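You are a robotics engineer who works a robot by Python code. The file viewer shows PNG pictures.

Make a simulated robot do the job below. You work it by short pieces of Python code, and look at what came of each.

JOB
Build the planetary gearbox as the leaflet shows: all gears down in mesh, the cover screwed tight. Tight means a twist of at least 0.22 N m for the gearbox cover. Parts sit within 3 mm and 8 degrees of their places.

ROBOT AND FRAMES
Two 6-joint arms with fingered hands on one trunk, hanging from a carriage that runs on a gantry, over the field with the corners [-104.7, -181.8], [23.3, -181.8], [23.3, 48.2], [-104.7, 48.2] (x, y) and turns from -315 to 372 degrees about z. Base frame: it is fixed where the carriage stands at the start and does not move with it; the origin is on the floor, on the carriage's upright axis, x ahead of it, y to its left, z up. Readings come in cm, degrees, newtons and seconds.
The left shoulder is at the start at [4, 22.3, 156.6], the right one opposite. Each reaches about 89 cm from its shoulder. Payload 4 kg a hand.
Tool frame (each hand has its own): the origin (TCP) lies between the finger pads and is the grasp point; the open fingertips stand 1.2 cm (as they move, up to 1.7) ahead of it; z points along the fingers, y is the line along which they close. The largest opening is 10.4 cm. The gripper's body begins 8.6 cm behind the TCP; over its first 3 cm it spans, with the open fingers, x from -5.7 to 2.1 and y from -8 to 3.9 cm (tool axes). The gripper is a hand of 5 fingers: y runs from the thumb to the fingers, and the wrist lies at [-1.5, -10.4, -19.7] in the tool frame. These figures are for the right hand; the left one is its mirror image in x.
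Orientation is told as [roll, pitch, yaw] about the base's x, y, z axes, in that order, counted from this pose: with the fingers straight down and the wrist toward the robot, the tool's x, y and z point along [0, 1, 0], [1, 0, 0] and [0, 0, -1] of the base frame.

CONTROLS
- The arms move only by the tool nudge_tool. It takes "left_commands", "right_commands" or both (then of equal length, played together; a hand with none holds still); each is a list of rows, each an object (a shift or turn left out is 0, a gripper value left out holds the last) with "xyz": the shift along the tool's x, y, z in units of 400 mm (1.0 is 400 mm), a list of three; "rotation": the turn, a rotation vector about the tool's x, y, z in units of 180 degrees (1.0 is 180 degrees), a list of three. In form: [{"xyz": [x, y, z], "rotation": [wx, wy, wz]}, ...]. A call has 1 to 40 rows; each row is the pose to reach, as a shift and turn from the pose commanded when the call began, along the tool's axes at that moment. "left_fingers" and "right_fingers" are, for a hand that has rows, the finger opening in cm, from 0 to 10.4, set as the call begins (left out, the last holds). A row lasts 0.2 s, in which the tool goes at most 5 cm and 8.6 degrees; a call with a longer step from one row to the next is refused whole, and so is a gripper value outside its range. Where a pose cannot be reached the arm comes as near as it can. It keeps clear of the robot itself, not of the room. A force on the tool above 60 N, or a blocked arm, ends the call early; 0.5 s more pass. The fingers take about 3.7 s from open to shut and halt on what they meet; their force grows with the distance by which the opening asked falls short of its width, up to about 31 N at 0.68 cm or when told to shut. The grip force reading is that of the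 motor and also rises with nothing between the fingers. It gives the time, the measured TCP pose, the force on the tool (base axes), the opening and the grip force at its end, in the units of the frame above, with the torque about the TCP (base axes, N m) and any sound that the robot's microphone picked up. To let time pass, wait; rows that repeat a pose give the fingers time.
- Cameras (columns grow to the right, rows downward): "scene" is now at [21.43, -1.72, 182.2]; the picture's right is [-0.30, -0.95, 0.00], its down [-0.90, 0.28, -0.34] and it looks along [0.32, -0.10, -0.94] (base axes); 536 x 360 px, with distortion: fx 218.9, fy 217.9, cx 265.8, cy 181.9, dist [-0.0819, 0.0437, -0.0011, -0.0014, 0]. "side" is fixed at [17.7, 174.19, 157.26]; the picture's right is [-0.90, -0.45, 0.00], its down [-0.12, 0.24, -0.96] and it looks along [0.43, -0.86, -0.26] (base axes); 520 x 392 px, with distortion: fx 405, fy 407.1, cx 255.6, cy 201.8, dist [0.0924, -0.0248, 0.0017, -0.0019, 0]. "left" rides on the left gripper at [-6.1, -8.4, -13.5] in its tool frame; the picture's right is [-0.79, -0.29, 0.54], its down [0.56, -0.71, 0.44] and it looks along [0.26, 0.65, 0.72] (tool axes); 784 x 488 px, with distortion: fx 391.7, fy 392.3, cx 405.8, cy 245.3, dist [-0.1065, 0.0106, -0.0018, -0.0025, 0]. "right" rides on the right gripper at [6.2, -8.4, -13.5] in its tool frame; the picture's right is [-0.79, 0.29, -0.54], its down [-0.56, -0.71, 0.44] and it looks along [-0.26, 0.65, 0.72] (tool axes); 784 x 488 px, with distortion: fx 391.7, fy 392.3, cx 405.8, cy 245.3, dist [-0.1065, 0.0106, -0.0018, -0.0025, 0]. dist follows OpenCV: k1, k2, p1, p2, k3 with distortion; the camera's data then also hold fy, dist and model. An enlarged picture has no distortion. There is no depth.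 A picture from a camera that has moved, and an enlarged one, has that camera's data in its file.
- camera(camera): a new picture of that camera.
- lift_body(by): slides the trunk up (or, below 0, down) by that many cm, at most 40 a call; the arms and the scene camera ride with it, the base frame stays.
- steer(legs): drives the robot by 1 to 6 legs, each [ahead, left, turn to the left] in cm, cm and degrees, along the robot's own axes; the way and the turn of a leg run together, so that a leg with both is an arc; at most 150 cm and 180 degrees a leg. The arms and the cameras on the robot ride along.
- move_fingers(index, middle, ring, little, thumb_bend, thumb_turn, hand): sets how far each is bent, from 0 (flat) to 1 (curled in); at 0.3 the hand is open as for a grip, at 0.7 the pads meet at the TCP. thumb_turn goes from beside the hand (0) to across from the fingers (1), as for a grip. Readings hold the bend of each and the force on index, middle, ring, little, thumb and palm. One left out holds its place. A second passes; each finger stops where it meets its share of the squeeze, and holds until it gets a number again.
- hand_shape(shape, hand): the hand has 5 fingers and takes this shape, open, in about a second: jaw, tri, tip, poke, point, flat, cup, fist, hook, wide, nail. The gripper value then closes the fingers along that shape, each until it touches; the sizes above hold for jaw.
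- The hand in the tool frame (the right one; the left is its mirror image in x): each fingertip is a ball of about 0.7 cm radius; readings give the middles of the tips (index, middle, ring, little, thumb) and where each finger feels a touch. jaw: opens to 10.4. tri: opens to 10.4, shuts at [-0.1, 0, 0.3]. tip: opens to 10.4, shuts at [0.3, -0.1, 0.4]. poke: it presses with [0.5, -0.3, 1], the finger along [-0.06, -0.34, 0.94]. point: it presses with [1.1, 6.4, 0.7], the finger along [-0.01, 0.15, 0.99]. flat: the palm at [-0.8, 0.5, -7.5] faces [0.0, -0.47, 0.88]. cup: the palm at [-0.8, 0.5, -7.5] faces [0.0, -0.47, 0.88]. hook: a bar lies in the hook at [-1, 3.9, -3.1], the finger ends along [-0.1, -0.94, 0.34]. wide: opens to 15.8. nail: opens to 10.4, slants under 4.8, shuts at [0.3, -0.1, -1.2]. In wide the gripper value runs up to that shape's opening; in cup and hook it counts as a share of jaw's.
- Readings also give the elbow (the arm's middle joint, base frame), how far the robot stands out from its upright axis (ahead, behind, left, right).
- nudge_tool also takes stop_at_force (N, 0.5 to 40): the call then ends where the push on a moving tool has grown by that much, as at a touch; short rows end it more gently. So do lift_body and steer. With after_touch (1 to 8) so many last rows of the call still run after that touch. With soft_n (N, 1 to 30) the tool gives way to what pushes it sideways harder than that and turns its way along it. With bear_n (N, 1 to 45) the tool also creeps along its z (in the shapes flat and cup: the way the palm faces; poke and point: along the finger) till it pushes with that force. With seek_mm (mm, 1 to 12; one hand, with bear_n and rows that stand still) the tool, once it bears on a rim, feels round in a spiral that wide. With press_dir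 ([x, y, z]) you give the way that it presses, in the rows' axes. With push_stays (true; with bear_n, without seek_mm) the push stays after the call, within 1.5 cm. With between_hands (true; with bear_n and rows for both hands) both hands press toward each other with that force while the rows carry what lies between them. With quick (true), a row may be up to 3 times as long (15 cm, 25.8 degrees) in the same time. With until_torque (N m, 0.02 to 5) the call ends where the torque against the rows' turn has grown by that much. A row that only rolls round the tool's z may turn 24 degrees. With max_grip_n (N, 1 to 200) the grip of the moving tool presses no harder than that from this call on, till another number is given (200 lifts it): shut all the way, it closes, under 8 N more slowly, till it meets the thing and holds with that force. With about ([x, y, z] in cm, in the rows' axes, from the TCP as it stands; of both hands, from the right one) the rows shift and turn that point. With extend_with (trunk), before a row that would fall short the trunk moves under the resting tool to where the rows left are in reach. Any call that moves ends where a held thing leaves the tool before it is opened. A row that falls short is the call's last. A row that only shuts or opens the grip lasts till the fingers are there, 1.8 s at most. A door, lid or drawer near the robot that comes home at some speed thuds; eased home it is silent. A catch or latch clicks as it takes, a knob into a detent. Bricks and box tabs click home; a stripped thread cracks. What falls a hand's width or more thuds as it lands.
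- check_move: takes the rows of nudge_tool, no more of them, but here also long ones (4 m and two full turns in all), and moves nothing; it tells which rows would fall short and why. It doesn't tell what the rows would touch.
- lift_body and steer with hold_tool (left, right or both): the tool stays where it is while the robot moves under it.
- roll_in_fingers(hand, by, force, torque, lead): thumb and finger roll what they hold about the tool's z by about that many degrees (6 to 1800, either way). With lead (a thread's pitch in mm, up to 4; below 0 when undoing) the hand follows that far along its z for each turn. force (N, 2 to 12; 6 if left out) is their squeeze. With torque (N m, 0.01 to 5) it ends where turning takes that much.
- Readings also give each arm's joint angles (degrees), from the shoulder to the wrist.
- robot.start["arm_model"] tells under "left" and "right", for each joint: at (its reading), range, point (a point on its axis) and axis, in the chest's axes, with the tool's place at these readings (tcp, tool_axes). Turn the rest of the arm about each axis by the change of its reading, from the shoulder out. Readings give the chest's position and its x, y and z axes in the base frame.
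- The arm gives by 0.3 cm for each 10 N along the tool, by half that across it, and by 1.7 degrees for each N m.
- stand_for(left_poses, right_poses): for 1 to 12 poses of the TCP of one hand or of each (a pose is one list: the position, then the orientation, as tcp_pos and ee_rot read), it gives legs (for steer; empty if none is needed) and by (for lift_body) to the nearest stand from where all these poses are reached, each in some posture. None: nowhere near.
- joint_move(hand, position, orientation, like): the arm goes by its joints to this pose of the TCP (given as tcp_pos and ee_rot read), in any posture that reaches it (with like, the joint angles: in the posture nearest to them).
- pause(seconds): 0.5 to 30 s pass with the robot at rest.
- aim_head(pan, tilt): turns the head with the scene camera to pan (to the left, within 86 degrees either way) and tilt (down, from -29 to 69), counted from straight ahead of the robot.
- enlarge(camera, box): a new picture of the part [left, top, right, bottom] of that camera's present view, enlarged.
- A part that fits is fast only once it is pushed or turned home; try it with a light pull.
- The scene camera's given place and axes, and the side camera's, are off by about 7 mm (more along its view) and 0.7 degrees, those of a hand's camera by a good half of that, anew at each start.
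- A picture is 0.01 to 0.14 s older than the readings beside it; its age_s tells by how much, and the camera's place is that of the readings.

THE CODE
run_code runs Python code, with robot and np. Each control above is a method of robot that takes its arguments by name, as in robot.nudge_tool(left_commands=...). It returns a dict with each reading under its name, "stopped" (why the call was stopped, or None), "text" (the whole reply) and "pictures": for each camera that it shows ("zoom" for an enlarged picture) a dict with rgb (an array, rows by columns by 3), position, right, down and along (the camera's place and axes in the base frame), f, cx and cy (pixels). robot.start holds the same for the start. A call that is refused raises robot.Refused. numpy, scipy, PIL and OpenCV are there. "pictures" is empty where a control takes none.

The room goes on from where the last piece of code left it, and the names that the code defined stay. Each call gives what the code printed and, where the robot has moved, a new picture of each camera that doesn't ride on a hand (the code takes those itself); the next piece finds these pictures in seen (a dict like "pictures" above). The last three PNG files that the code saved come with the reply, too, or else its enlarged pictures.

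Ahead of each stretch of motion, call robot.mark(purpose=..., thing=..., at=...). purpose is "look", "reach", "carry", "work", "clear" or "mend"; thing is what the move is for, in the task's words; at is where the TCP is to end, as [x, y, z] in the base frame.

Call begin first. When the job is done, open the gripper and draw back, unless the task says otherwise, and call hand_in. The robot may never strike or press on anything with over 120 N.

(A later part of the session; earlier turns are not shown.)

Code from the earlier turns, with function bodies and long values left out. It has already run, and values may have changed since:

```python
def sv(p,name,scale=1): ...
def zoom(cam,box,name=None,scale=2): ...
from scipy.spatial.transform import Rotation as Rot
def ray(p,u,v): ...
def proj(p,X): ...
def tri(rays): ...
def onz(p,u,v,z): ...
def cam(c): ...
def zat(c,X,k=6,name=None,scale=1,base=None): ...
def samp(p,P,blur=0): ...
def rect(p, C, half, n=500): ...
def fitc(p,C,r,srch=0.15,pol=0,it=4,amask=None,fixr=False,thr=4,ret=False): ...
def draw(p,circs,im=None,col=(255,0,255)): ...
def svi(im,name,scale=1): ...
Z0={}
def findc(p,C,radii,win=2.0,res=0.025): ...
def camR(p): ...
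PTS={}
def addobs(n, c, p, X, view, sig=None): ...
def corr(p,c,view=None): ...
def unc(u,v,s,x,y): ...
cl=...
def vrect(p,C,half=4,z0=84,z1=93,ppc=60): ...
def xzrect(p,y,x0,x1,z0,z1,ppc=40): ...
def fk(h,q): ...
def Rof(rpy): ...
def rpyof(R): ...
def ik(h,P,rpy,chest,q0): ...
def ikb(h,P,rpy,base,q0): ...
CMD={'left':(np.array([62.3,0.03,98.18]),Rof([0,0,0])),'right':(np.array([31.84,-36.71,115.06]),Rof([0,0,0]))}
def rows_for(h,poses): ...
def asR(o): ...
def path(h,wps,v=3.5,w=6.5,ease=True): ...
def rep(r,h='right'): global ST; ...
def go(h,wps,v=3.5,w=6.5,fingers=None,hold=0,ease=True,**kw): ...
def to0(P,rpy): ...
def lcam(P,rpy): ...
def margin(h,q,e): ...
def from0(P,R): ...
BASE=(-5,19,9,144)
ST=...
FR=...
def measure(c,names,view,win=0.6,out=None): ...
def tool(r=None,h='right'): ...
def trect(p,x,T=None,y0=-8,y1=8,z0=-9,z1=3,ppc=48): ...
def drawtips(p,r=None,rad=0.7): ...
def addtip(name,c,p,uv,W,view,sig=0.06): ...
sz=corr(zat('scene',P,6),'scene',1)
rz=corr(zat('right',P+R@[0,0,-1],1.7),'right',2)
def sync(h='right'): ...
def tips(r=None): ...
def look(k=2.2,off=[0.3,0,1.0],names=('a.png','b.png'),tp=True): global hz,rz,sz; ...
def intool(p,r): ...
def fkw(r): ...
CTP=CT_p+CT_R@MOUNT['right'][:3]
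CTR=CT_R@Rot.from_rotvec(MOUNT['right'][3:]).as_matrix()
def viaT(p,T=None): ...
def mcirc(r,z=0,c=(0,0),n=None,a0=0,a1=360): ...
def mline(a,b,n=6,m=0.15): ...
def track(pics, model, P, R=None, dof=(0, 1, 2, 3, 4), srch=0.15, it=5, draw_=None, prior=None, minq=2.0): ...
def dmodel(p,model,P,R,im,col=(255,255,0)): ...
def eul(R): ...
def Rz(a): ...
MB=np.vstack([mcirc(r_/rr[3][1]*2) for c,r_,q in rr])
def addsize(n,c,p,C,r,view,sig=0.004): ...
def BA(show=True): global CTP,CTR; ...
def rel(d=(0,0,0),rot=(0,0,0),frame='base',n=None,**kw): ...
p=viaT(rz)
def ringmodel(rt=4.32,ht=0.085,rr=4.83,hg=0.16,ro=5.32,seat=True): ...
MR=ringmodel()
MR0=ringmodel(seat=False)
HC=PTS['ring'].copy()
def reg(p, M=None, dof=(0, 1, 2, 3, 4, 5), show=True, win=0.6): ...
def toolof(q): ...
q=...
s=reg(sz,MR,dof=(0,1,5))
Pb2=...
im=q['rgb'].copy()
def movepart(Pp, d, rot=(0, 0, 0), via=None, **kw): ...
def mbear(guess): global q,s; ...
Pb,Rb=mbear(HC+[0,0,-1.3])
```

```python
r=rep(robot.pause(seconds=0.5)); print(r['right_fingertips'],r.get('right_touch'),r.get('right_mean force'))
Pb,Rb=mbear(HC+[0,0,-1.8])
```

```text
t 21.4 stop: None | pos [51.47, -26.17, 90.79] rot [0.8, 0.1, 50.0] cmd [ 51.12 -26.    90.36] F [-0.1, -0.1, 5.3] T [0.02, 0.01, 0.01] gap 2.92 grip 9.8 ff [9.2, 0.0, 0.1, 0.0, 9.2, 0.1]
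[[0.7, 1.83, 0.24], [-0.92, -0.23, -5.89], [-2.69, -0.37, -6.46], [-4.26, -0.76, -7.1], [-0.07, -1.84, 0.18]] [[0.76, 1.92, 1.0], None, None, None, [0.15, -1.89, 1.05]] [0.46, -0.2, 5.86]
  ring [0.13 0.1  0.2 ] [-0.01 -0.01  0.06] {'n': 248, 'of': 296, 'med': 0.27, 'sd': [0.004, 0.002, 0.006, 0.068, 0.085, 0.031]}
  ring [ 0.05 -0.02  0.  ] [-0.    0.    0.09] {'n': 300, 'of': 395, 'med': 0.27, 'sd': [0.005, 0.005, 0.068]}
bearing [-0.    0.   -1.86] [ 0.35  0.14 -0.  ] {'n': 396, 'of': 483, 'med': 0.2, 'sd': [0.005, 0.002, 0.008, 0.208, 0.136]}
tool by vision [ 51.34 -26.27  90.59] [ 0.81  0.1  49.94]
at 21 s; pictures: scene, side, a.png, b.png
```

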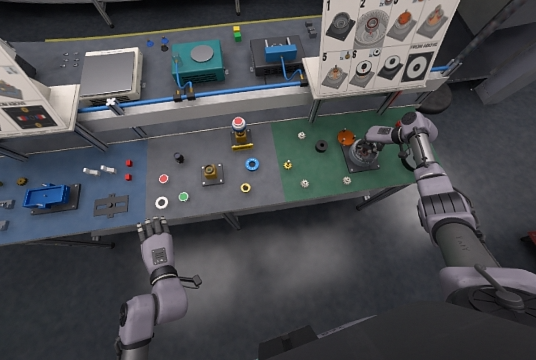

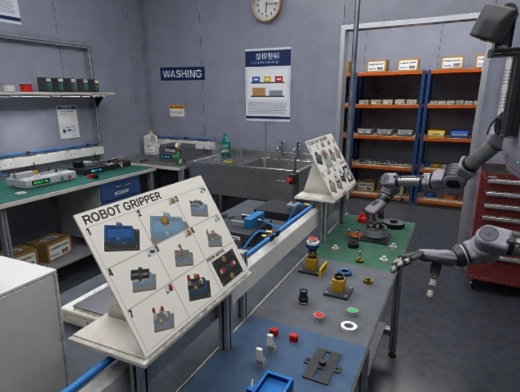

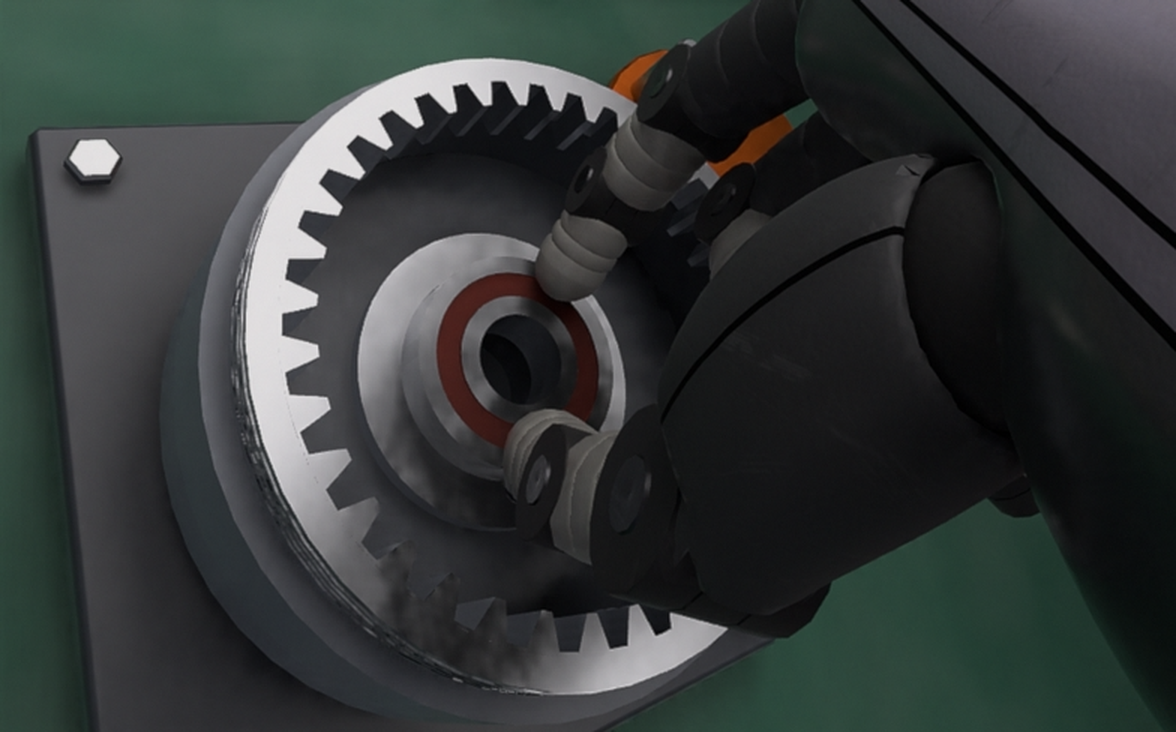

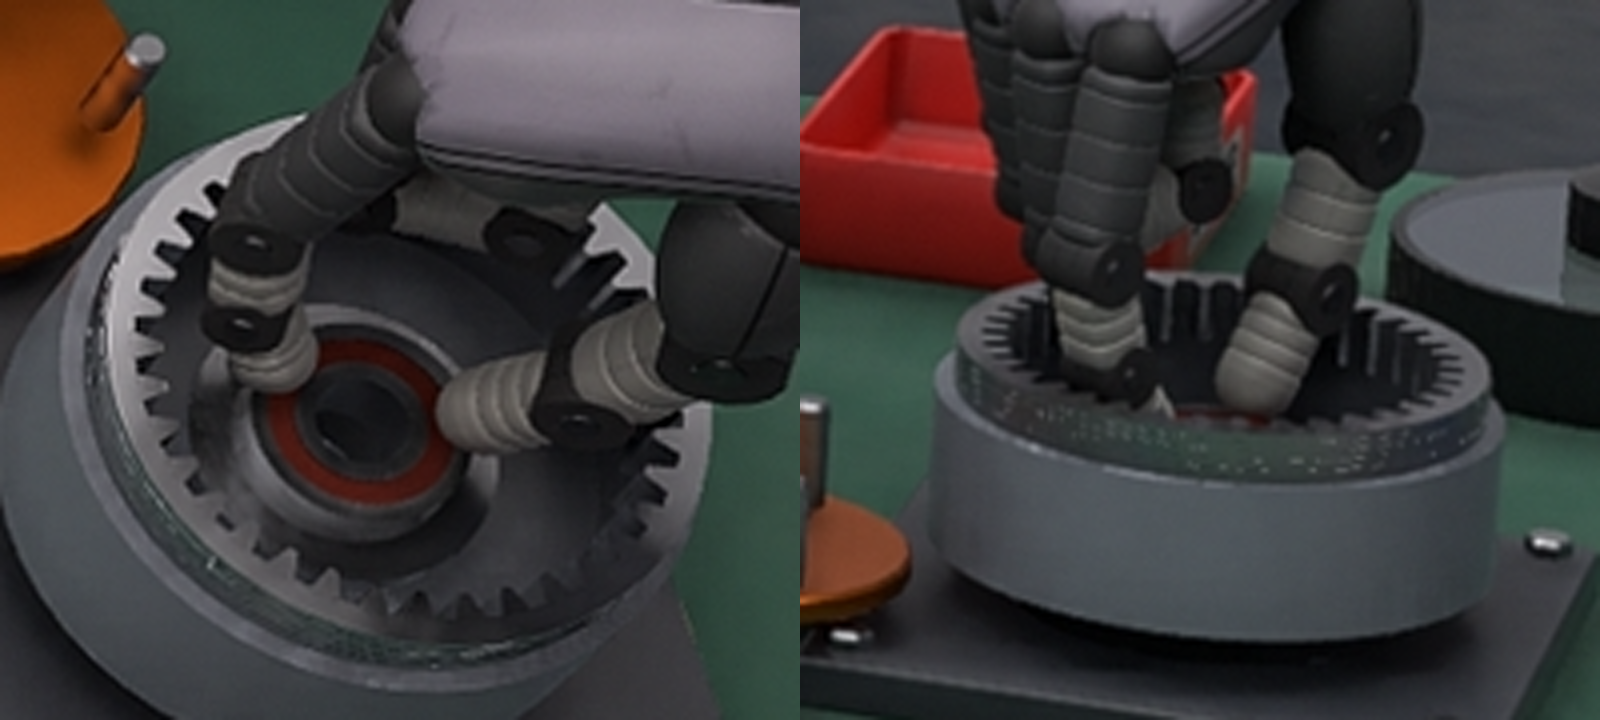

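```python
robot.mark(purpose='work',thing='bearing',at=[51.2,-26.1,90.2])
r=rel([0,0,-0.45],v=0.15,hold=1,ease=False)
cl2={}
for n,uv in cl.items():
    rs=[ray(corr(Z0['car',c],c,0),*unc(*uv[i],s_,x,y)) for i,(c,s_,x,y) in enumerate((('scene',4,770,400),('side',4,740,480),('right',2.5,680,300)))]
    X,e=tri(rs); cl2[n]=X; print(n,X,e)
u=cl2['pinB']-cl2['pinC']; ang=np.degrees(np.arctan2(u[1],u[0])); yaw=ang-6.1; print(ang)
G=(cl2['pinB']+cl2['pinC'])/2-Rof([0,0,yaw])@[0.45,-0.05,0]; G[2]-=0.6
robot.mark(purpose='reach',thing='carrier',at=G.tolist())
P=CMD['right'][0]
go('right',[(P+[0,0,1.5],None)],v=0.8,fingers=3.4)
go('right',[(P*[1,1,0]+[1.2,0.4,94.0],[0,0,48]),(G*[1,1,0]+[-1.5,-0.5,94.2],[0,0,yaw+2]),(G*[1,1,0]+[0.1,0.1,92.8],[0,0,yaw])],v=1.8,fingers=6.8)
print(ST['right_fingertips'])
look(1.8,[1.9,0,4.5],tp=True)
s=reg(corr(zat('scene',HC,6),'scene'),MR0,dof=(0,1,5)); hz2=corr(zat('side',HC,6),'side'); print(track(s,MB,HC+[0,0,-1.86],dof=(2,))[0]-HC)
sv(s,'c.png',2)
```

```text
t 22.4 stop: None | pos [51.47, -26.32, 90.63] rot [0.7, 0.0, 50.0] cmd [ 51.12 -26.    89.91] F [-0.1, 1.2, 14.1] T [0.02, 0.03, 0.0] gap 2.91 grip 9.9 ff [13.7, 0.0, 0.0, 0.1, 11.3, 0.1]
   ["right joints allow a turn about the tool's z of: [170.0, -10.0]"]
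pinA [ 58.12 -19.04  89.53] [0.06, 0.04, 0.04]
pinB [ 62.93 -20.96  89.58] [0.05, 0.03, 0.03]
pinC [ 58.86 -24.19  89.54] [0.05, 0.03, 0.04]
38.364057323185875
t 23.3 stop: None | pos [51.09, -26.23, 91.37] rot [0.9, 0.3, 50.0] cmd [ 51.12 -26.    91.41] F [-0.8, -1.3, 0.3] T [-0.02, 0.01, -0.02] gap 3.27 grip 0.1 ff [0.0, 0.0, 0.0, 0.0, 0.1, 0.1]
   ["right joints allow a turn about the tool's z of: [180.0, -10.0]"]
t 25.5 stop: None | pos [61.26, -23.0, 92.84] rot [-0.3, 0.0, 32.4] cmd [ 61.28 -22.83  92.8 ] F [0.7, -0.2, 0.0] T [-0.03, -0.01, 0.01] gap 6.7 grip 0.1 ff [0.0, 0.0, 0.1, 0.1, 0.1, 0.0]
   ["right joints allow a turn about the tool's z of: [110.0, 0.0]"]
[[0.93, 4.02, 0.36], [-0.96, -0.38, -4.75], [-2.6, -0.8, -5.52], [-4.2, -1.05, -6.17], [0.04, -4.19, 0.35]]
  ring [ 0.05 -0.02  0.  ] [-0.   0.   0.1] {'n': 373, 'of': 406, 'med': 0.18, 'sd': [0.004, 0.004, 0.045]}
[ 0.    0.   -1.83]
at 25 s; pictures: scene, side, a.png, b.png, c.png
```

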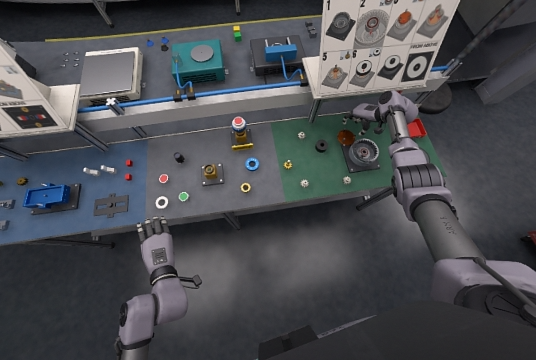

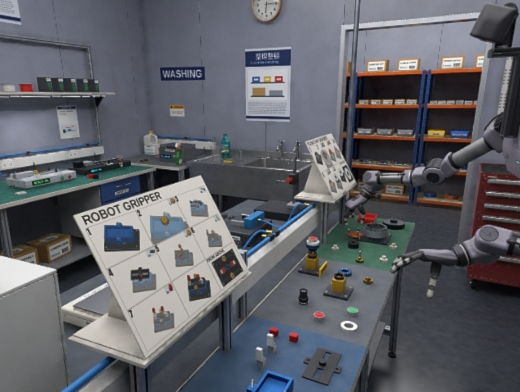

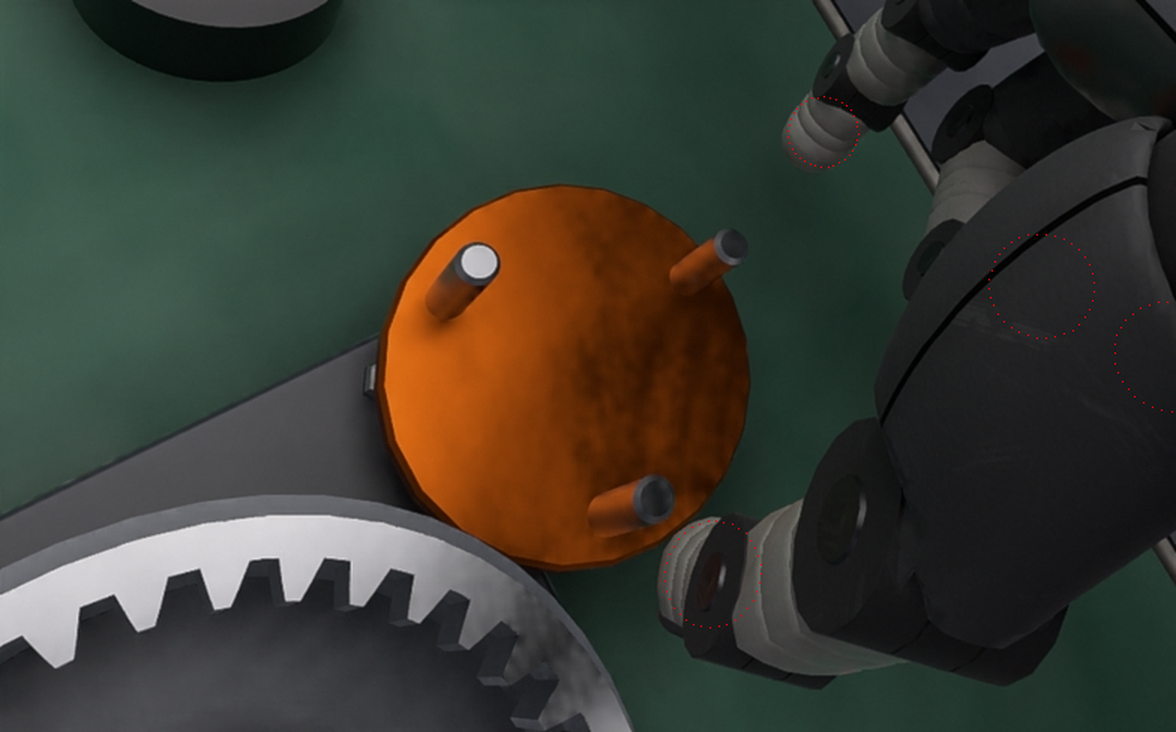

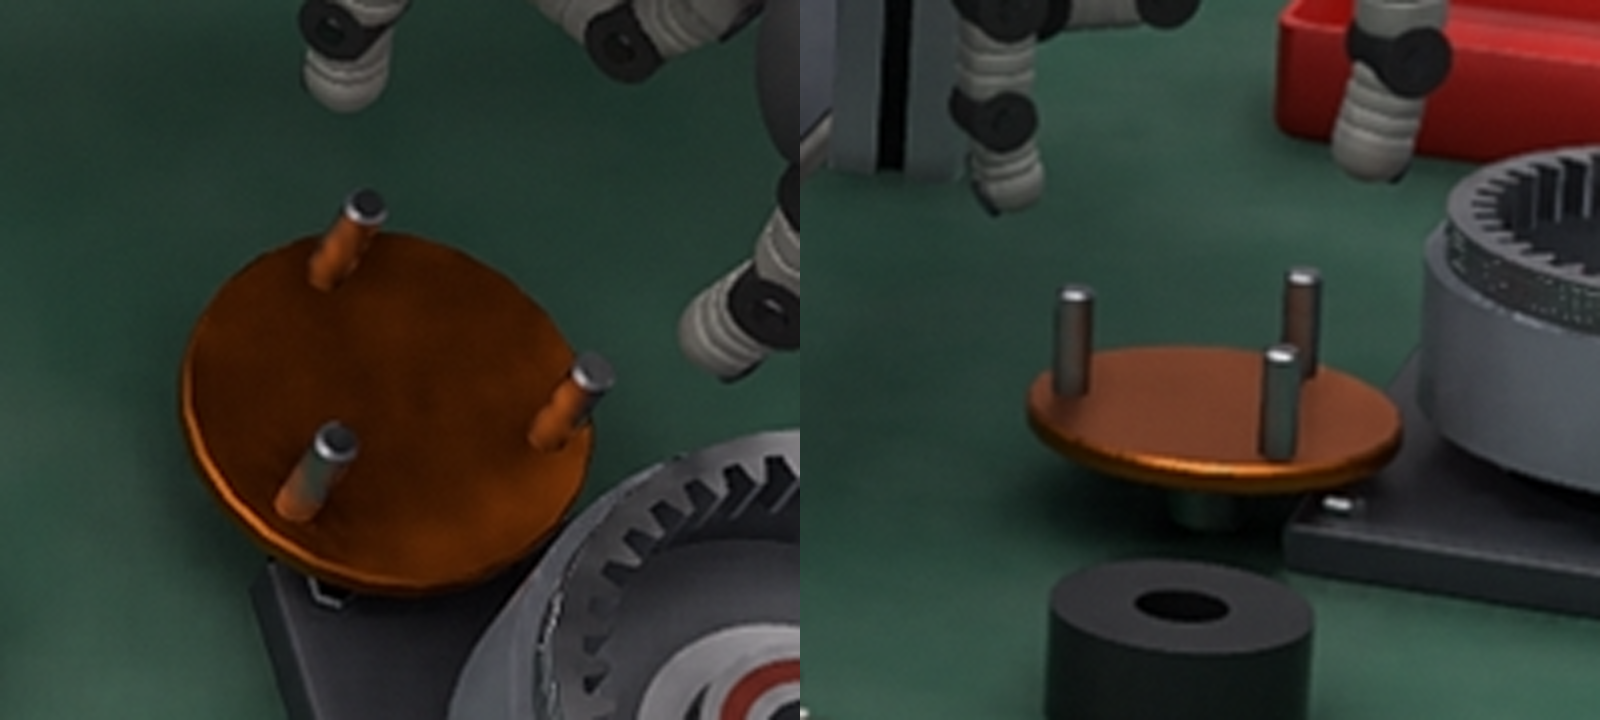

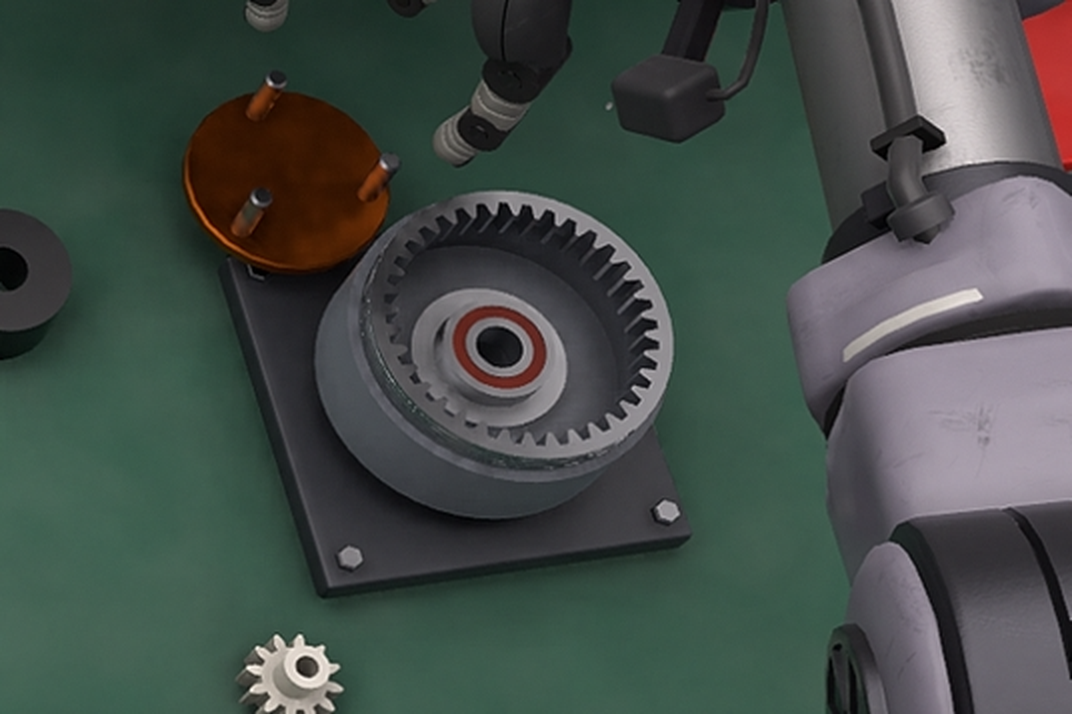

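```python
def msil(cam,c,r,z0,z1,n=8):
    d=np.array(c[:2])-cam[:2]; D=np.linalg.norm(d); d/=D; e=np.array([-d[1],d[0]]); L=[]
    for sg in(-1,1):
        x=np.array(c[:2])+r*(sg*e*np.sqrt(1-(r/D)**2)-d*r/D); L.append(mline([*x,z0],[*x,z1],n,0.0))
    return np.vstack(L)
def azi(cam,c=(0,0)): return np.degrees(np.arctan2(cam[1]-c[1],cam[0]-c[0]))
CP=dict(rf=0.30,rp=0.38,rd=3.85,zd=-2.3,rc=3.0)
def MC(cam,disc=True):
    L=[]
    for k in range(3):
        c=(Rz(120*k)@[CP['rc'],0,0])[:2]; a=azi(cam,c)
        L+=[mcirc(CP['rf'],0,c,20,a-110,a+110),mcirc(CP['rp'],-0.08,c,12,a+110,a+250),msil(cam,c,CP['rp'],-0.2,-1.6)]
    if disc:
        a=azi(cam); L+=[mcirc(CP['rd'],CP['zd']-0.12,(0,0),50,a+85,a+275),mcirc(CP['rd'],CP['zd']-0.38,(0,0),25,a-55,a+55)]
    return np.vstack(L)
P,R=tool(); p=viaT(zat('right',G+[-1,1,-0.5],3))
cc=np.mean(list(cl2.values()),0)
def initc(p,cc,a0,win=0.5):
    pp=[findc(p,cc+Rz(a0+120*k)@[3,0,0],[0.3,0.38],win) for k in range(3)]; c=np.mean(pp,0)
    a=np.mean([(np.degrees(np.arctan2(*(pp[k]-c)[[1,0]]))-120*k-a0+180)%360-180 for k in range(3)])+a0
    return c,a
c,a=initc(p,cc,8.4); print(c,a)
Pc,Rc,inf=track(p,lambda cam:MC(cam,False),c,Rz(a),dof=(0,1,2,5),srch=0.1); print(Pc,eul(Rc),inf)
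Pc,Rc,inf=track(p,lambda cam:MC(cam,False),Pc,Rc,dof=range(6),srch=0.05); print(Pc,eul(Rc),inf)
for rd in (3.75,3.8,3.85):
  for zd in (-2.2,-2.3):
    CP.update(rd=rd,zd=zd); a_=track(p,MC,Pc,Rc,dof=range(6),srch=0.12); print(rd,zd,a_[0],eul(a_[1]),a_[2])
CP.update(rd=3.8,zd=-2.3)
im=p['rgb'].copy(); dmodel(p,MC,Pc,Rc,im); svi(im,'a.png',1.8)
print('pins in tool',[R.T@(Pc+Rc@Rz(120*k)@[3,0,0]-P) for k in range(3)])
print(ST['right_joint angles'],ST['chest position'])
print(robot.check_move(right_commands=rows_for('right',path('right',[(G,None)],0.8)))['text'])
print(ikb('right',G,[0,0,yaw],BASE,ST['right_joint angles']))
```

```text
[ 60.03 -21.47  89.55] 8.397726434437795
[ 59.89 -21.48  89.85] [-0.    0.    8.48] {'n': 86, 'of': 141, 'med': 0.56, 'sd': [0.007, 0.002, 0.013, 0.045]}
[ 59.89 -21.48  89.84] [-0.77 -0.09  8.27] {'n': 89, 'of': 141, 'med': 0.39, 'sd': [0.006, 0.002, 0.013, 0.161, 0.111, 0.053]}
3.75 -2.2 [ 59.89 -21.48  89.88] [ 0.11 -0.66  8.53] {'n': 112, 'of': 210, 'med': 0.67, 'sd': [0.005, 0.002, 0.011, 0.095, 0.072, 0.047]}
3.75 -2.3 [ 59.89 -21.48  89.9 ] [ 0.3  -1.29  8.55] {'n': 106, 'of': 201, 'med': 0.65, 'sd': [0.005, 0.002, 0.01, 0.088, 0.07, 0.046]}
3.8 -2.2 [ 59.88 -21.48  89.87] [-0.54 -0.01  8.33] {'n': 113, 'of': 205, 'med': 0.56, 'sd': [0.006, 0.002, 0.011, 0.076, 0.072, 0.044]}
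3.8 -2.3 [ 59.9  -21.48  89.86] [-0.23 -0.83  8.4 ] {'n': 94, 'of': 208, 'med': 0.81, 'sd': [0.006, 0.002, 0.013, 0.067, 0.068, 0.045]}
3.85 -2.2 [ 59.9  -21.48  89.82] [-0.21  0.32  8.53] {'n': 112, 'of': 206, 'med': 0.61, 'sd': [0.006, 0.002, 0.011, 0.066, 0.071, 0.045]}
3.85 -2.3 [ 59.91 -21.48  89.82] [-0.45 -0.29  8.35] {'n': 117, 'of': 205, 'med': 0.53, 'sd': [0.005, 0.002, 0.01, 0.074, 0.069, 0.043]}
pins in tool [array([0.8, 2.4, 3. ]), array([ 5.01, -0.65,  3.01]), array([ 0.27, -2.77,  2.96])]
[39.0, 30.0, 0.0, 38.2, 53.8, -58.5, -57.6] [-4.95, 19.09, 144.14]
right hand would fall short: row 4, 5, 6 (row 4: the arm is stretched; short by 0.9 cm and 0.0 degrees; the last pose is in reach with the trunk moved by -15.0 cm; with extend_with the robot looks for a place from which the rows are in reach)
right fingertips at the last pose, as now bent (base frame): [[64.1, -20.1, 88.5], [61.4, -24.0, 93.7], [61.9, -25.6, 94.5], [62.6, -27.1, 95.2], [57.6, -25.2, 88.7]]
(array([ 46.41,  28.05,   0.  ,  19.69,  56.45, -50.2 , -69.61]), np.float64(0.6847324455028401))
at 25 s; pictures: scene, side, a.png
```

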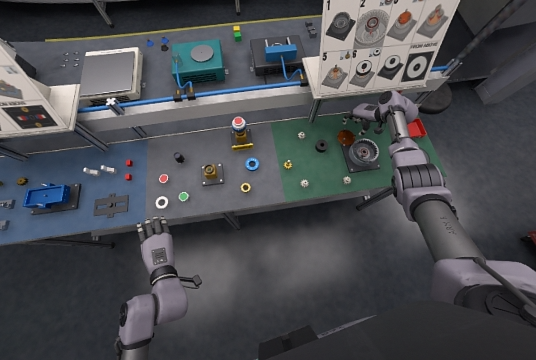

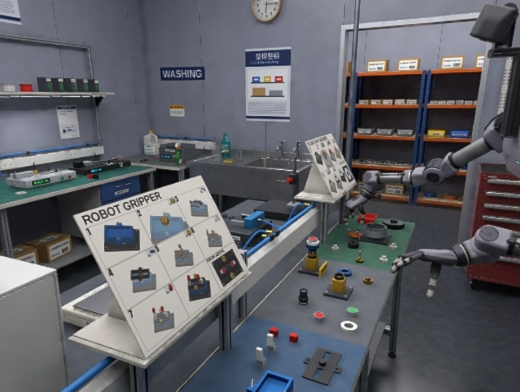

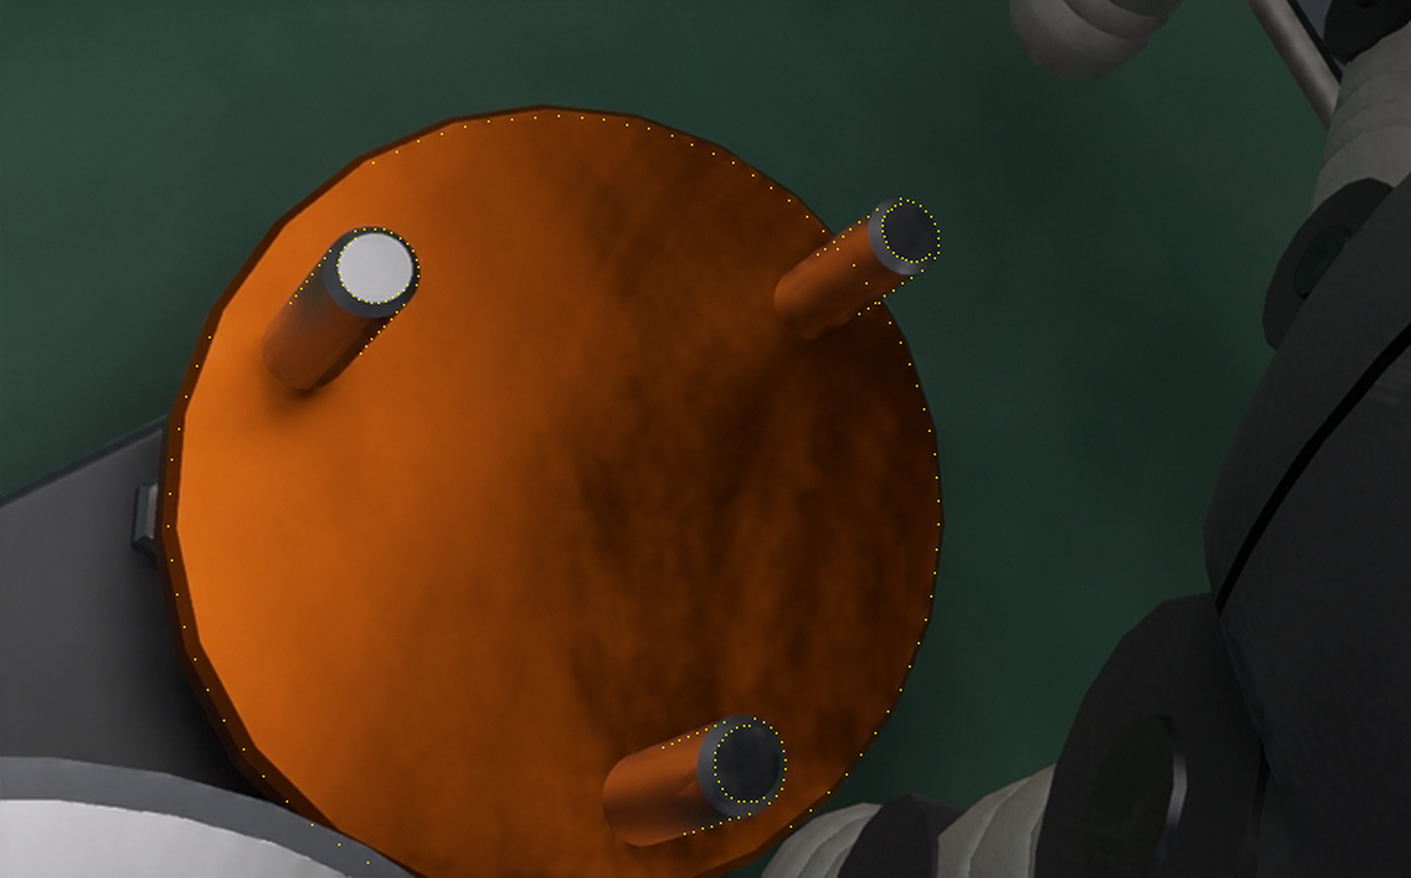

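```python
CP=dict(rf=0.29,rp=0.375,rd=3.9,zd=-2.3,rc=3.01,ph=0,t=0.38,zc=-0.085)
def mpoly(r,z,a0,a1,ph=0,N=24,n=3):
    L=[]
    for k in range(N):
        am=ph+360/N*(k+0.5)
        if (am-a0)%360<(a1-a0): L.append(mline(Rz(am-180/N)@[r,0,z],Rz(am+180/N)@[r,0,z],n,0.2))
    return np.vstack(L)
def MC(cam,disc=True):
    L=[]
    for k in range(3):
        c=(Rz(120*k)@[CP['rc'],0,0])[:2]; a=azi(cam,c)
        L+=[mcirc(CP['rf'],0,c,20,a-110,a+110),mcirc(CP['rp'],CP['zc'],c,12,a+100,a+260),msil(cam,c,CP['rp'],-0.2,-1.2,6)]
    if disc:
        a=azi(cam); L+=[mpoly(CP['rd'],CP['zd']-0.12,a+80,a+280,CP['ph'],n=4),mpoly(CP['rd'],CP['zd']-CP['t'],a-55,a+55,CP['ph'],n=4)]
    return np.vstack(L)
def score(pics,M,P,R,dof):
    a=track(pics,M,P,R,dof=dof,srch=0.06,it=2); return a[2]['n']/a[2]['of']-a[2]['med'],a
for ph in (0,7.5):
    CP['ph']=ph; a_=track(p,MC,Pc,Rz(8.4),dof=(0,1,2,5),srch=0.12); print(ph,a_[0],eul(a_[1]),a_[2])
best=max((score(p,MC,Pc,Rz(8.4),(0,1,2,5))[0],ph) for ph in (0,7.5) if not CP.update(ph=ph)); CP['ph']=best[1]
Pc,Rc,_=track(p,MC,Pc,Rz(8.4),dof=(0,1,2,5),srch=0.12)
for rep_ in range(2):
  for k,st in (('rd',0.015),('zd',0.03),('rf',0.008),('rp',0.008),('t',0.04)):
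    v0=CP[k]; sc=[]
    for d in (-2,-1,0,1,2):
        CP[k]=v0+d*st; s_,a_=score(p,MC,Pc,Rc,(0,1,2,5)); sc.append((s_,d,a_))
    s_,d,a_=max(sc,key=lambda x:x[0]); CP[k]=v0+d*st; Pc,Rc=a_[:2]
print(CP,a_)
Pc,Rc,inf=track(p,MC,Pc,Rc,dof=range(6),srch=0.05); print(Pc,eul(Rc),inf)
print('pins in tool',[R.T@(Pc+Rc@Rz(120*k)@[3,0,0]-P) for k in range(3)])
print(track([s,hz2],MC,cc,Rz(8.4),dof=range(6),srch=0.2))
im=p['rgb'].copy(); dmodel(p,MC,Pc,Rc,im); svi(im,'a.png',1.8)
svi(vrect(corr(zat('side',cc,6),'side'),cc,4.5,84,91,120),'b.png')
```

```text
0 [ 59.93 -21.49  89.78] [-0.    0.    8.68] {'n': 106, 'of': 200, 'med': 0.58, 'sd': [0.006, 0.002, 0.01, 0.061]}
7.5 [ 59.9  -21.49  89.83] [-0.    0.    8.62] {'n': 85, 'of': 201, 'med': 0.87, 'sd': [0.007, 0.003, 0.012, 0.059]}
{'rf': 0.306, 'rp': 0.391, 'rd': 3.915, 'zd': -2.3299999999999996, 'rc': 3.01, 'ph': 0, 't': 0.46, 'zc': -0.085} (array([ 59.92, -21.48,  89.81]), array([[ 0.99, -0.15,  0.  ],
       [ 0.15,  0.99,  0.  ],
       [ 0.  ,  0.  ,  1.  ]]), {'n': 163, 'of': 198, 'med': 0.26, 'sd': [0.003, 0.002, 0.007, 0.034]})
[ 59.92 -21.48  89.8 ] [-0.13 -0.07  8.41] {'n': 164, 'of': 198, 'med': 0.23, 'sd': [0.004, 0.002, 0.008, 0.051, 0.044, 0.034]}
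pins in tool [array([0.8 , 2.42, 3.03]), array([ 5.  , -0.63,  3.02]), array([ 0.25, -2.75,  3.03])]
(array([ 59.96, -21.5 ,  89.57]), array([[ 0.99, -0.14, -0.  ],
       [ 0.14,  0.99, -0.01],
       [ 0.01,  0.01,  1.  ]]), {'n': 234, 'of': 424, 'med': 0.57, 'sd': [0.01, 0.013, 0.012, 0.153, 0.149, 0.168]})
at 25 s; pictures: a.png, b.png
```

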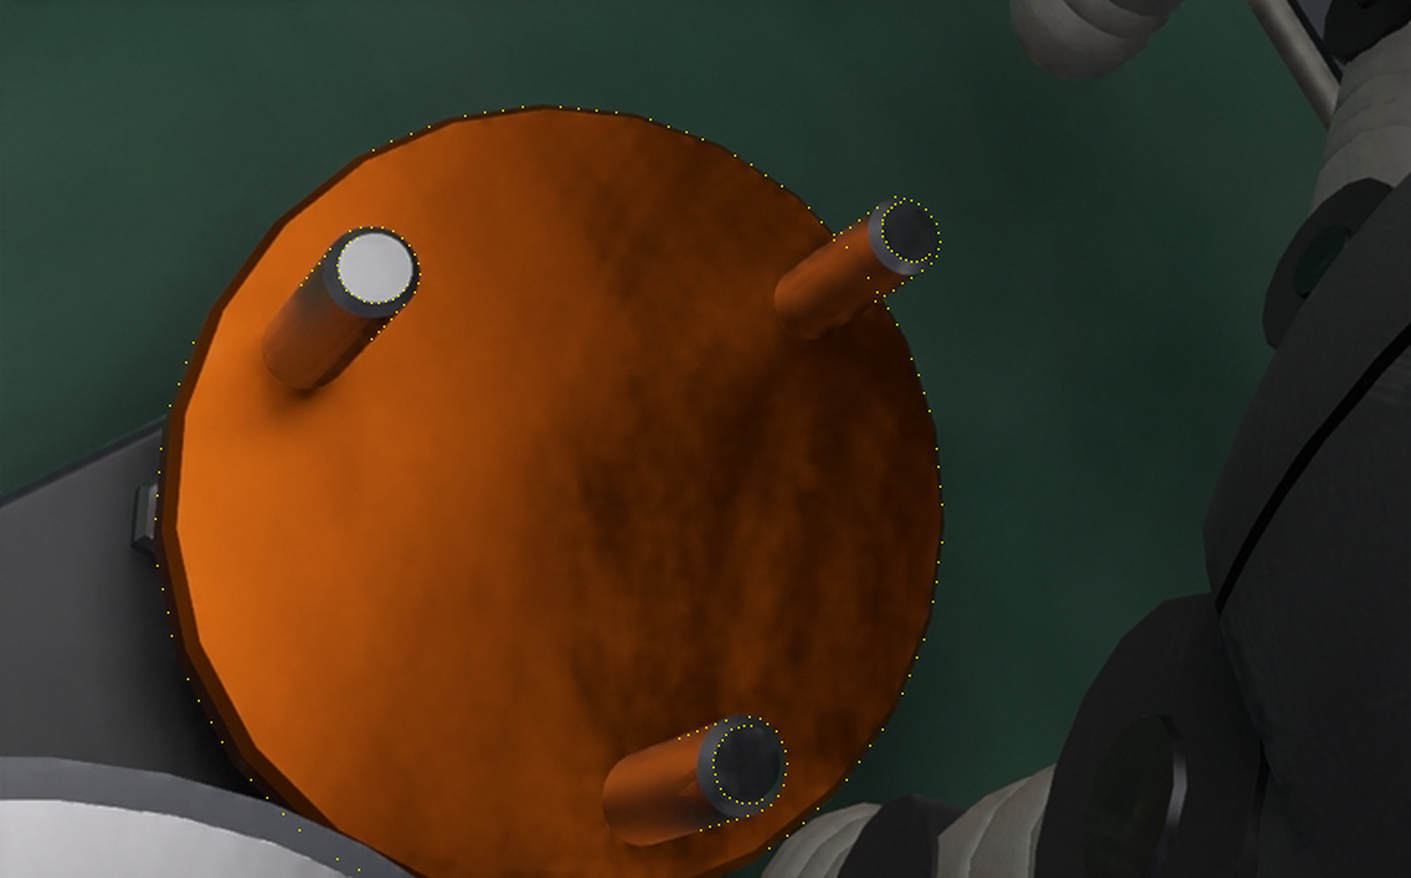

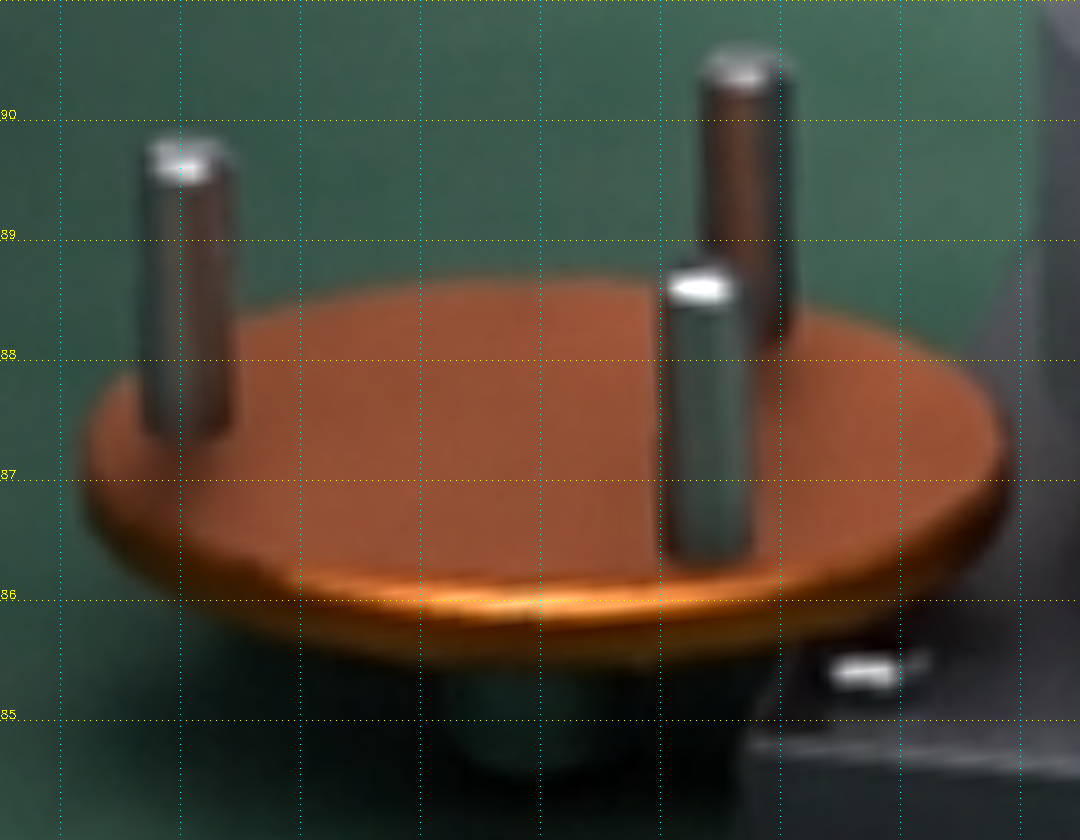

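```python
r=robot.lift_body(by=-3.5,stop_at_force=6); CMD['right']=(CMD['right'][0]+[0,0,-3.5],CMD['right'][1]); rep(r); print(r['chest position'],r['right_fingertips'])
def mcar(guess,a0,win=0.5,Rg=None):
    global p
    P,R=tool(); p=viaT(zat('right',guess+[0,0,-1.3],2.0,base=viaT(cam('right'))))
    if Rg is None: c,a=initc(p,guess,a0,win); Rg=Rz(a)
    else: c=guess
    Pc,Rc,inf=track(p,MC,c,Rg,dof=range(6),srch=0.25,it=6); print('carrier',Pc,eul(Rc),inf)
    print('pins in tool',[R.T@(Pc+Rc@Rz(120*k)@[3,0,0]-P) for k in range(3)])
    im=drawtips(p); dmodel(p,MC,Pc,Rc,im); svi(im,'c.png',1.5); return Pc,Rc
Pc,Rc=mcar(Pc,8.4)
```

```text
t 28.3 stop: None | pos [61.23, -22.95, 89.26] rot [-0.4, 0.0, 32.4] cmd [ 61.28 -22.83  89.3 ] F [-0.1, 0.8, -0.4] T [-0.01, -0.01, 0.04] gap 6.7 grip 0.1 ff [0.1, 0.0, 0.1, 0.0, 0.0, 0.0]
[-4.89, 19.27, 140.65] [[0.93, 4.02, 0.36], [-0.96, -0.38, -4.75], [-2.6, -0.8, -5.52], [-4.2, -1.05, -6.17], [0.04, -4.19, 0.35]]
carrier [ 59.84 -21.35  89.76] [-0.05  0.01  8.44] {'n': 170, 'of': 204, 'med': 0.2, 'sd': [0.004, 0.002, 0.007, 0.058, 0.05, 0.042]}
pins in tool [array([ 0.87,  2.42, -0.5 ]), array([ 5.07, -0.63, -0.53]), array([ 0.32, -2.74, -0.5 ])]
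at 28 s; pictures: scene, side, c.png
```

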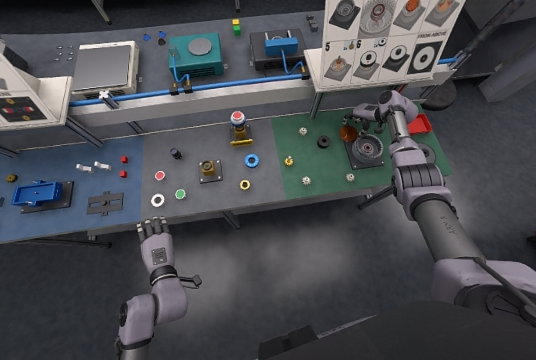

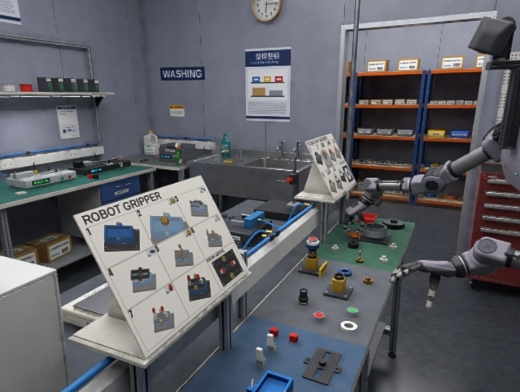

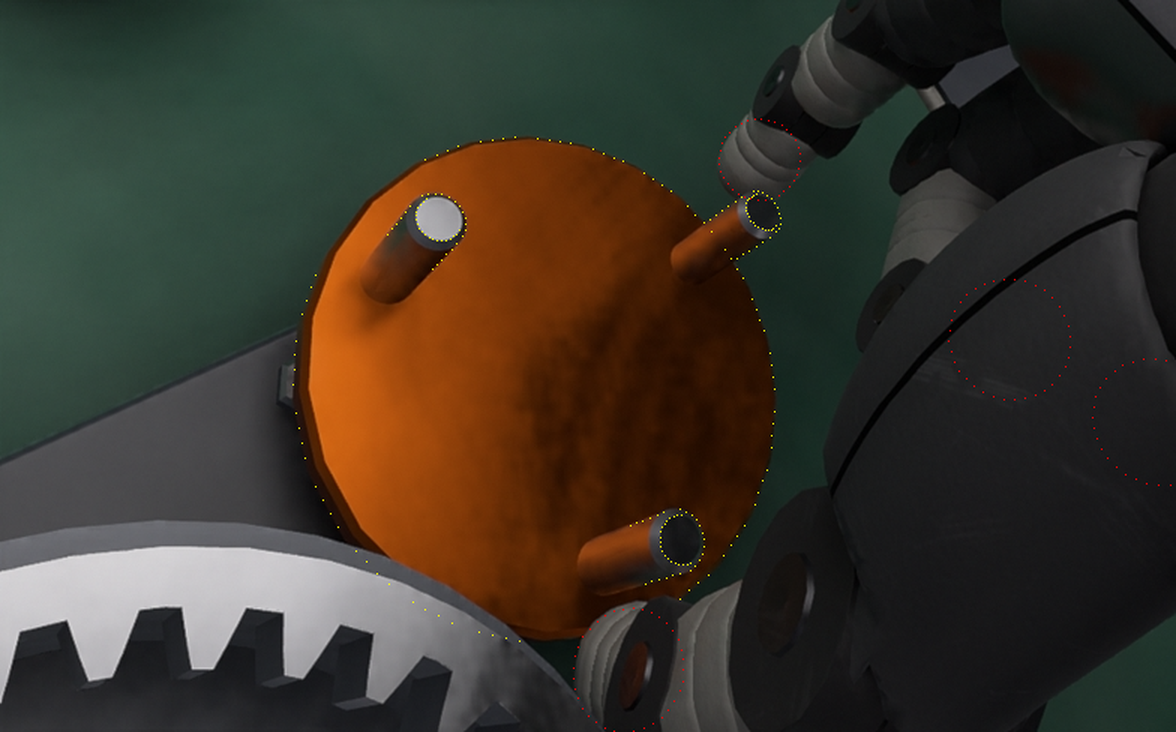

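```python
rel([0.19,-0.10,0.27],frame='tool',v=0.3)
Pc,Rc=mcar(Pc,8.4)
```

```text
t 29.5 stop: None | pos [61.2, -22.82, 89.26] rot [-0.4, 0.0, 32.4] cmd [ 61.09 -22.72  89.03] F [0.8, -0.6, 1.4] T [-0.05, 0.07, 0.03] gap 6.7 grip 0.1 ff [0.1, 0.0, 0.0, 0.0, 1.9, 0.0]
   ["right joints allow a turn about the tool's z of: [110.0, 0.0]"]
carrier [ 59.97 -21.36  89.91] [-0.01 -0.02  8.41] {'n': 166, 'of': 202, 'med': 0.19, 'sd': [0.005, 0.002, 0.008, 0.055, 0.049, 0.044]}
pins in tool [array([ 0.67,  2.48, -0.66]), array([ 4.87, -0.57, -0.68]), array([ 0.12, -2.69, -0.65])]
at 30 s; pictures: scene, side, c.png
```

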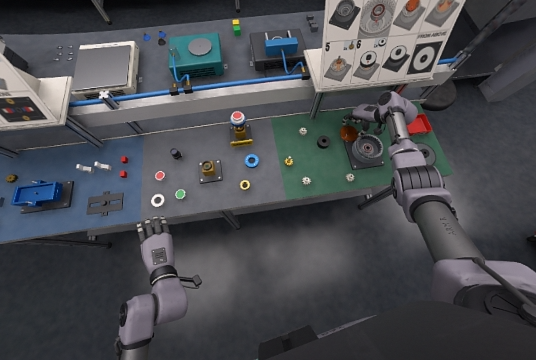

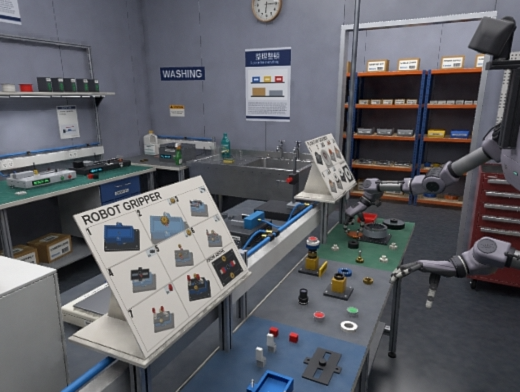

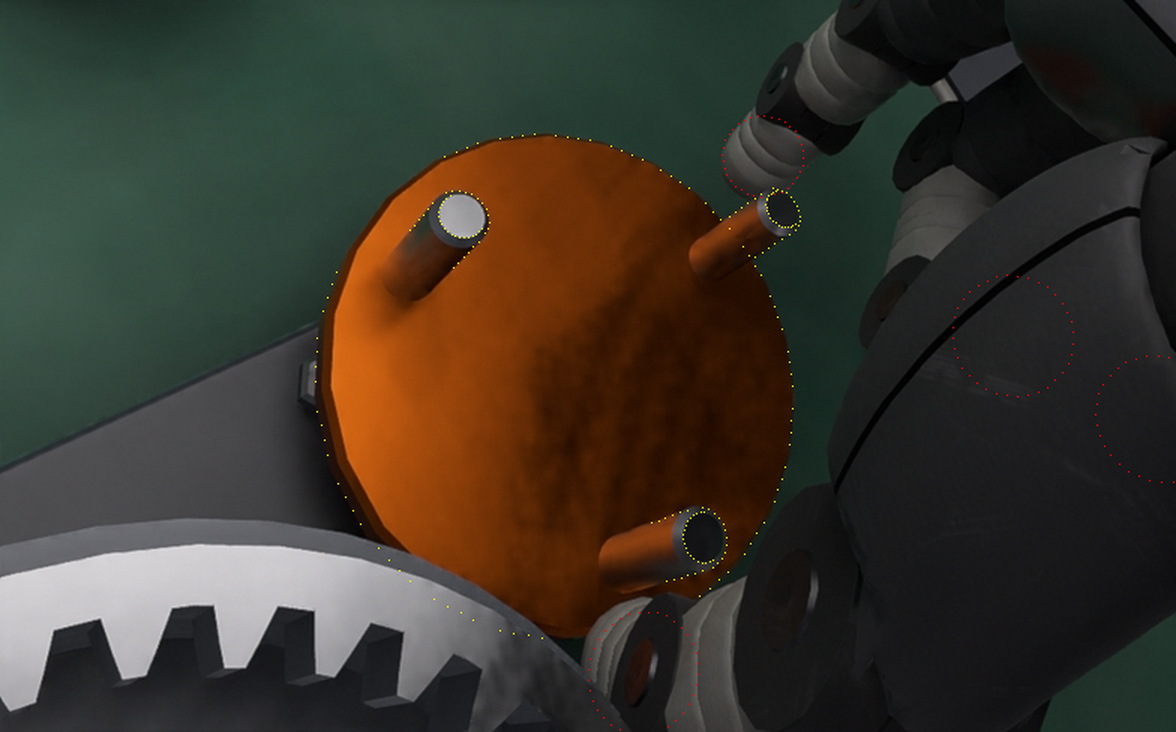

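```python
r=rel(fingers=0,max_grip_n=9); print(r['right_fingertips'],r.get('right_touch'),r.get('right_mean force'))
Pc,Rc=mcar(Pc,8.4,Rg=Rc)
if r['right_finger_gap']>5.2 and np.abs(eul(Rc)[:2]).max()<3:
    robot.mark(purpose='carry',thing='carrier',at=[52.4,-26.9,92.5])
    r=rel([0,0,0.7],v=0.3); print(r['right_fingertips'],r.get('right_touch'))
    Pc,Rc=mcar(Pc+[0,0,0.5],8.4,Rg=Rc)
look(1.8,[1.9,0,2],tp=False)
```

```text
t 31.6 stop: None | pos [61.02, -22.77, 88.99] rot [-0.4, 0.0, 32.4] cmd [ 61.09 -22.72  89.03] F [-0.1, 1.1, 0.3] T [-0.01, -0.02, -0.05] gap 5.49 grip 9.1 ff [7.8, 0.1, 0.0, 0.0, 7.8, 0.0]
   ["right joints allow a turn about the tool's z of: [110.0, 0.0]"]
[[0.97, 3.27, 0.38], [-1.02, -0.3, -5.78], [-2.69, -0.61, -6.52], [-4.25, -0.83, -6.93], [-0.07, -3.57, 0.3]] [[0.73, 2.93, 0.43], None, None, None, [0.01, -3.08, 0.35]] [0.24, 0.03, 0.42]
carrier [ 59.93 -21.39  89.7 ] [-0.57 -0.71  8.7 ] {'n': 146, 'of': 196, 'med': 0.22, 'sd': [0.005, 0.002, 0.008, 0.064, 0.052, 0.048]}
pins in tool [array([ 0.54,  2.57, -0.75]), array([ 4.73, -0.51, -0.7 ]), array([-0.03, -2.6 , -0.73])]
t 32.5 stop: None | pos [61.08, -22.83, 89.81] rot [-0.4, 0.0, 32.4] cmd [ 61.09 -22.72  89.73] F [0.4, 0.4, -1.1] T [-0.02, -0.02, 0.02] gap 5.44 grip 8.7 ff [8.1, 0.0, 0.0, 0.0, 8.4, 0.1]
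   ["right joints allow a turn about the tool's z of: [120.0, 0.0]"]
[[0.79, 3.26, 0.4], [-1.03, -0.32, -5.92], [-2.7, -0.41, -6.64], [-4.29, -0.68, -7.17], [-0.07, -3.57, 0.3]] [[0.72, 2.84, 0.33], None, None, None, [-0.1, -3.03, 0.26]]
carrier [ 59.96 -21.33  90.14] [-7.05 -6.94  7.66] {'n': 108, 'of': 197, 'med': 0.6, 'sd': [0.006, 0.003, 0.011, 0.082, 0.088, 0.067]}
pins in tool [array([ 0.66,  2.59, -0.64]), array([ 4.81, -0.43,  0.15]), array([ 0.13, -2.58, -0.53])]
at 33 s; pictures: scene, side, c.png, a.png, b.png
```

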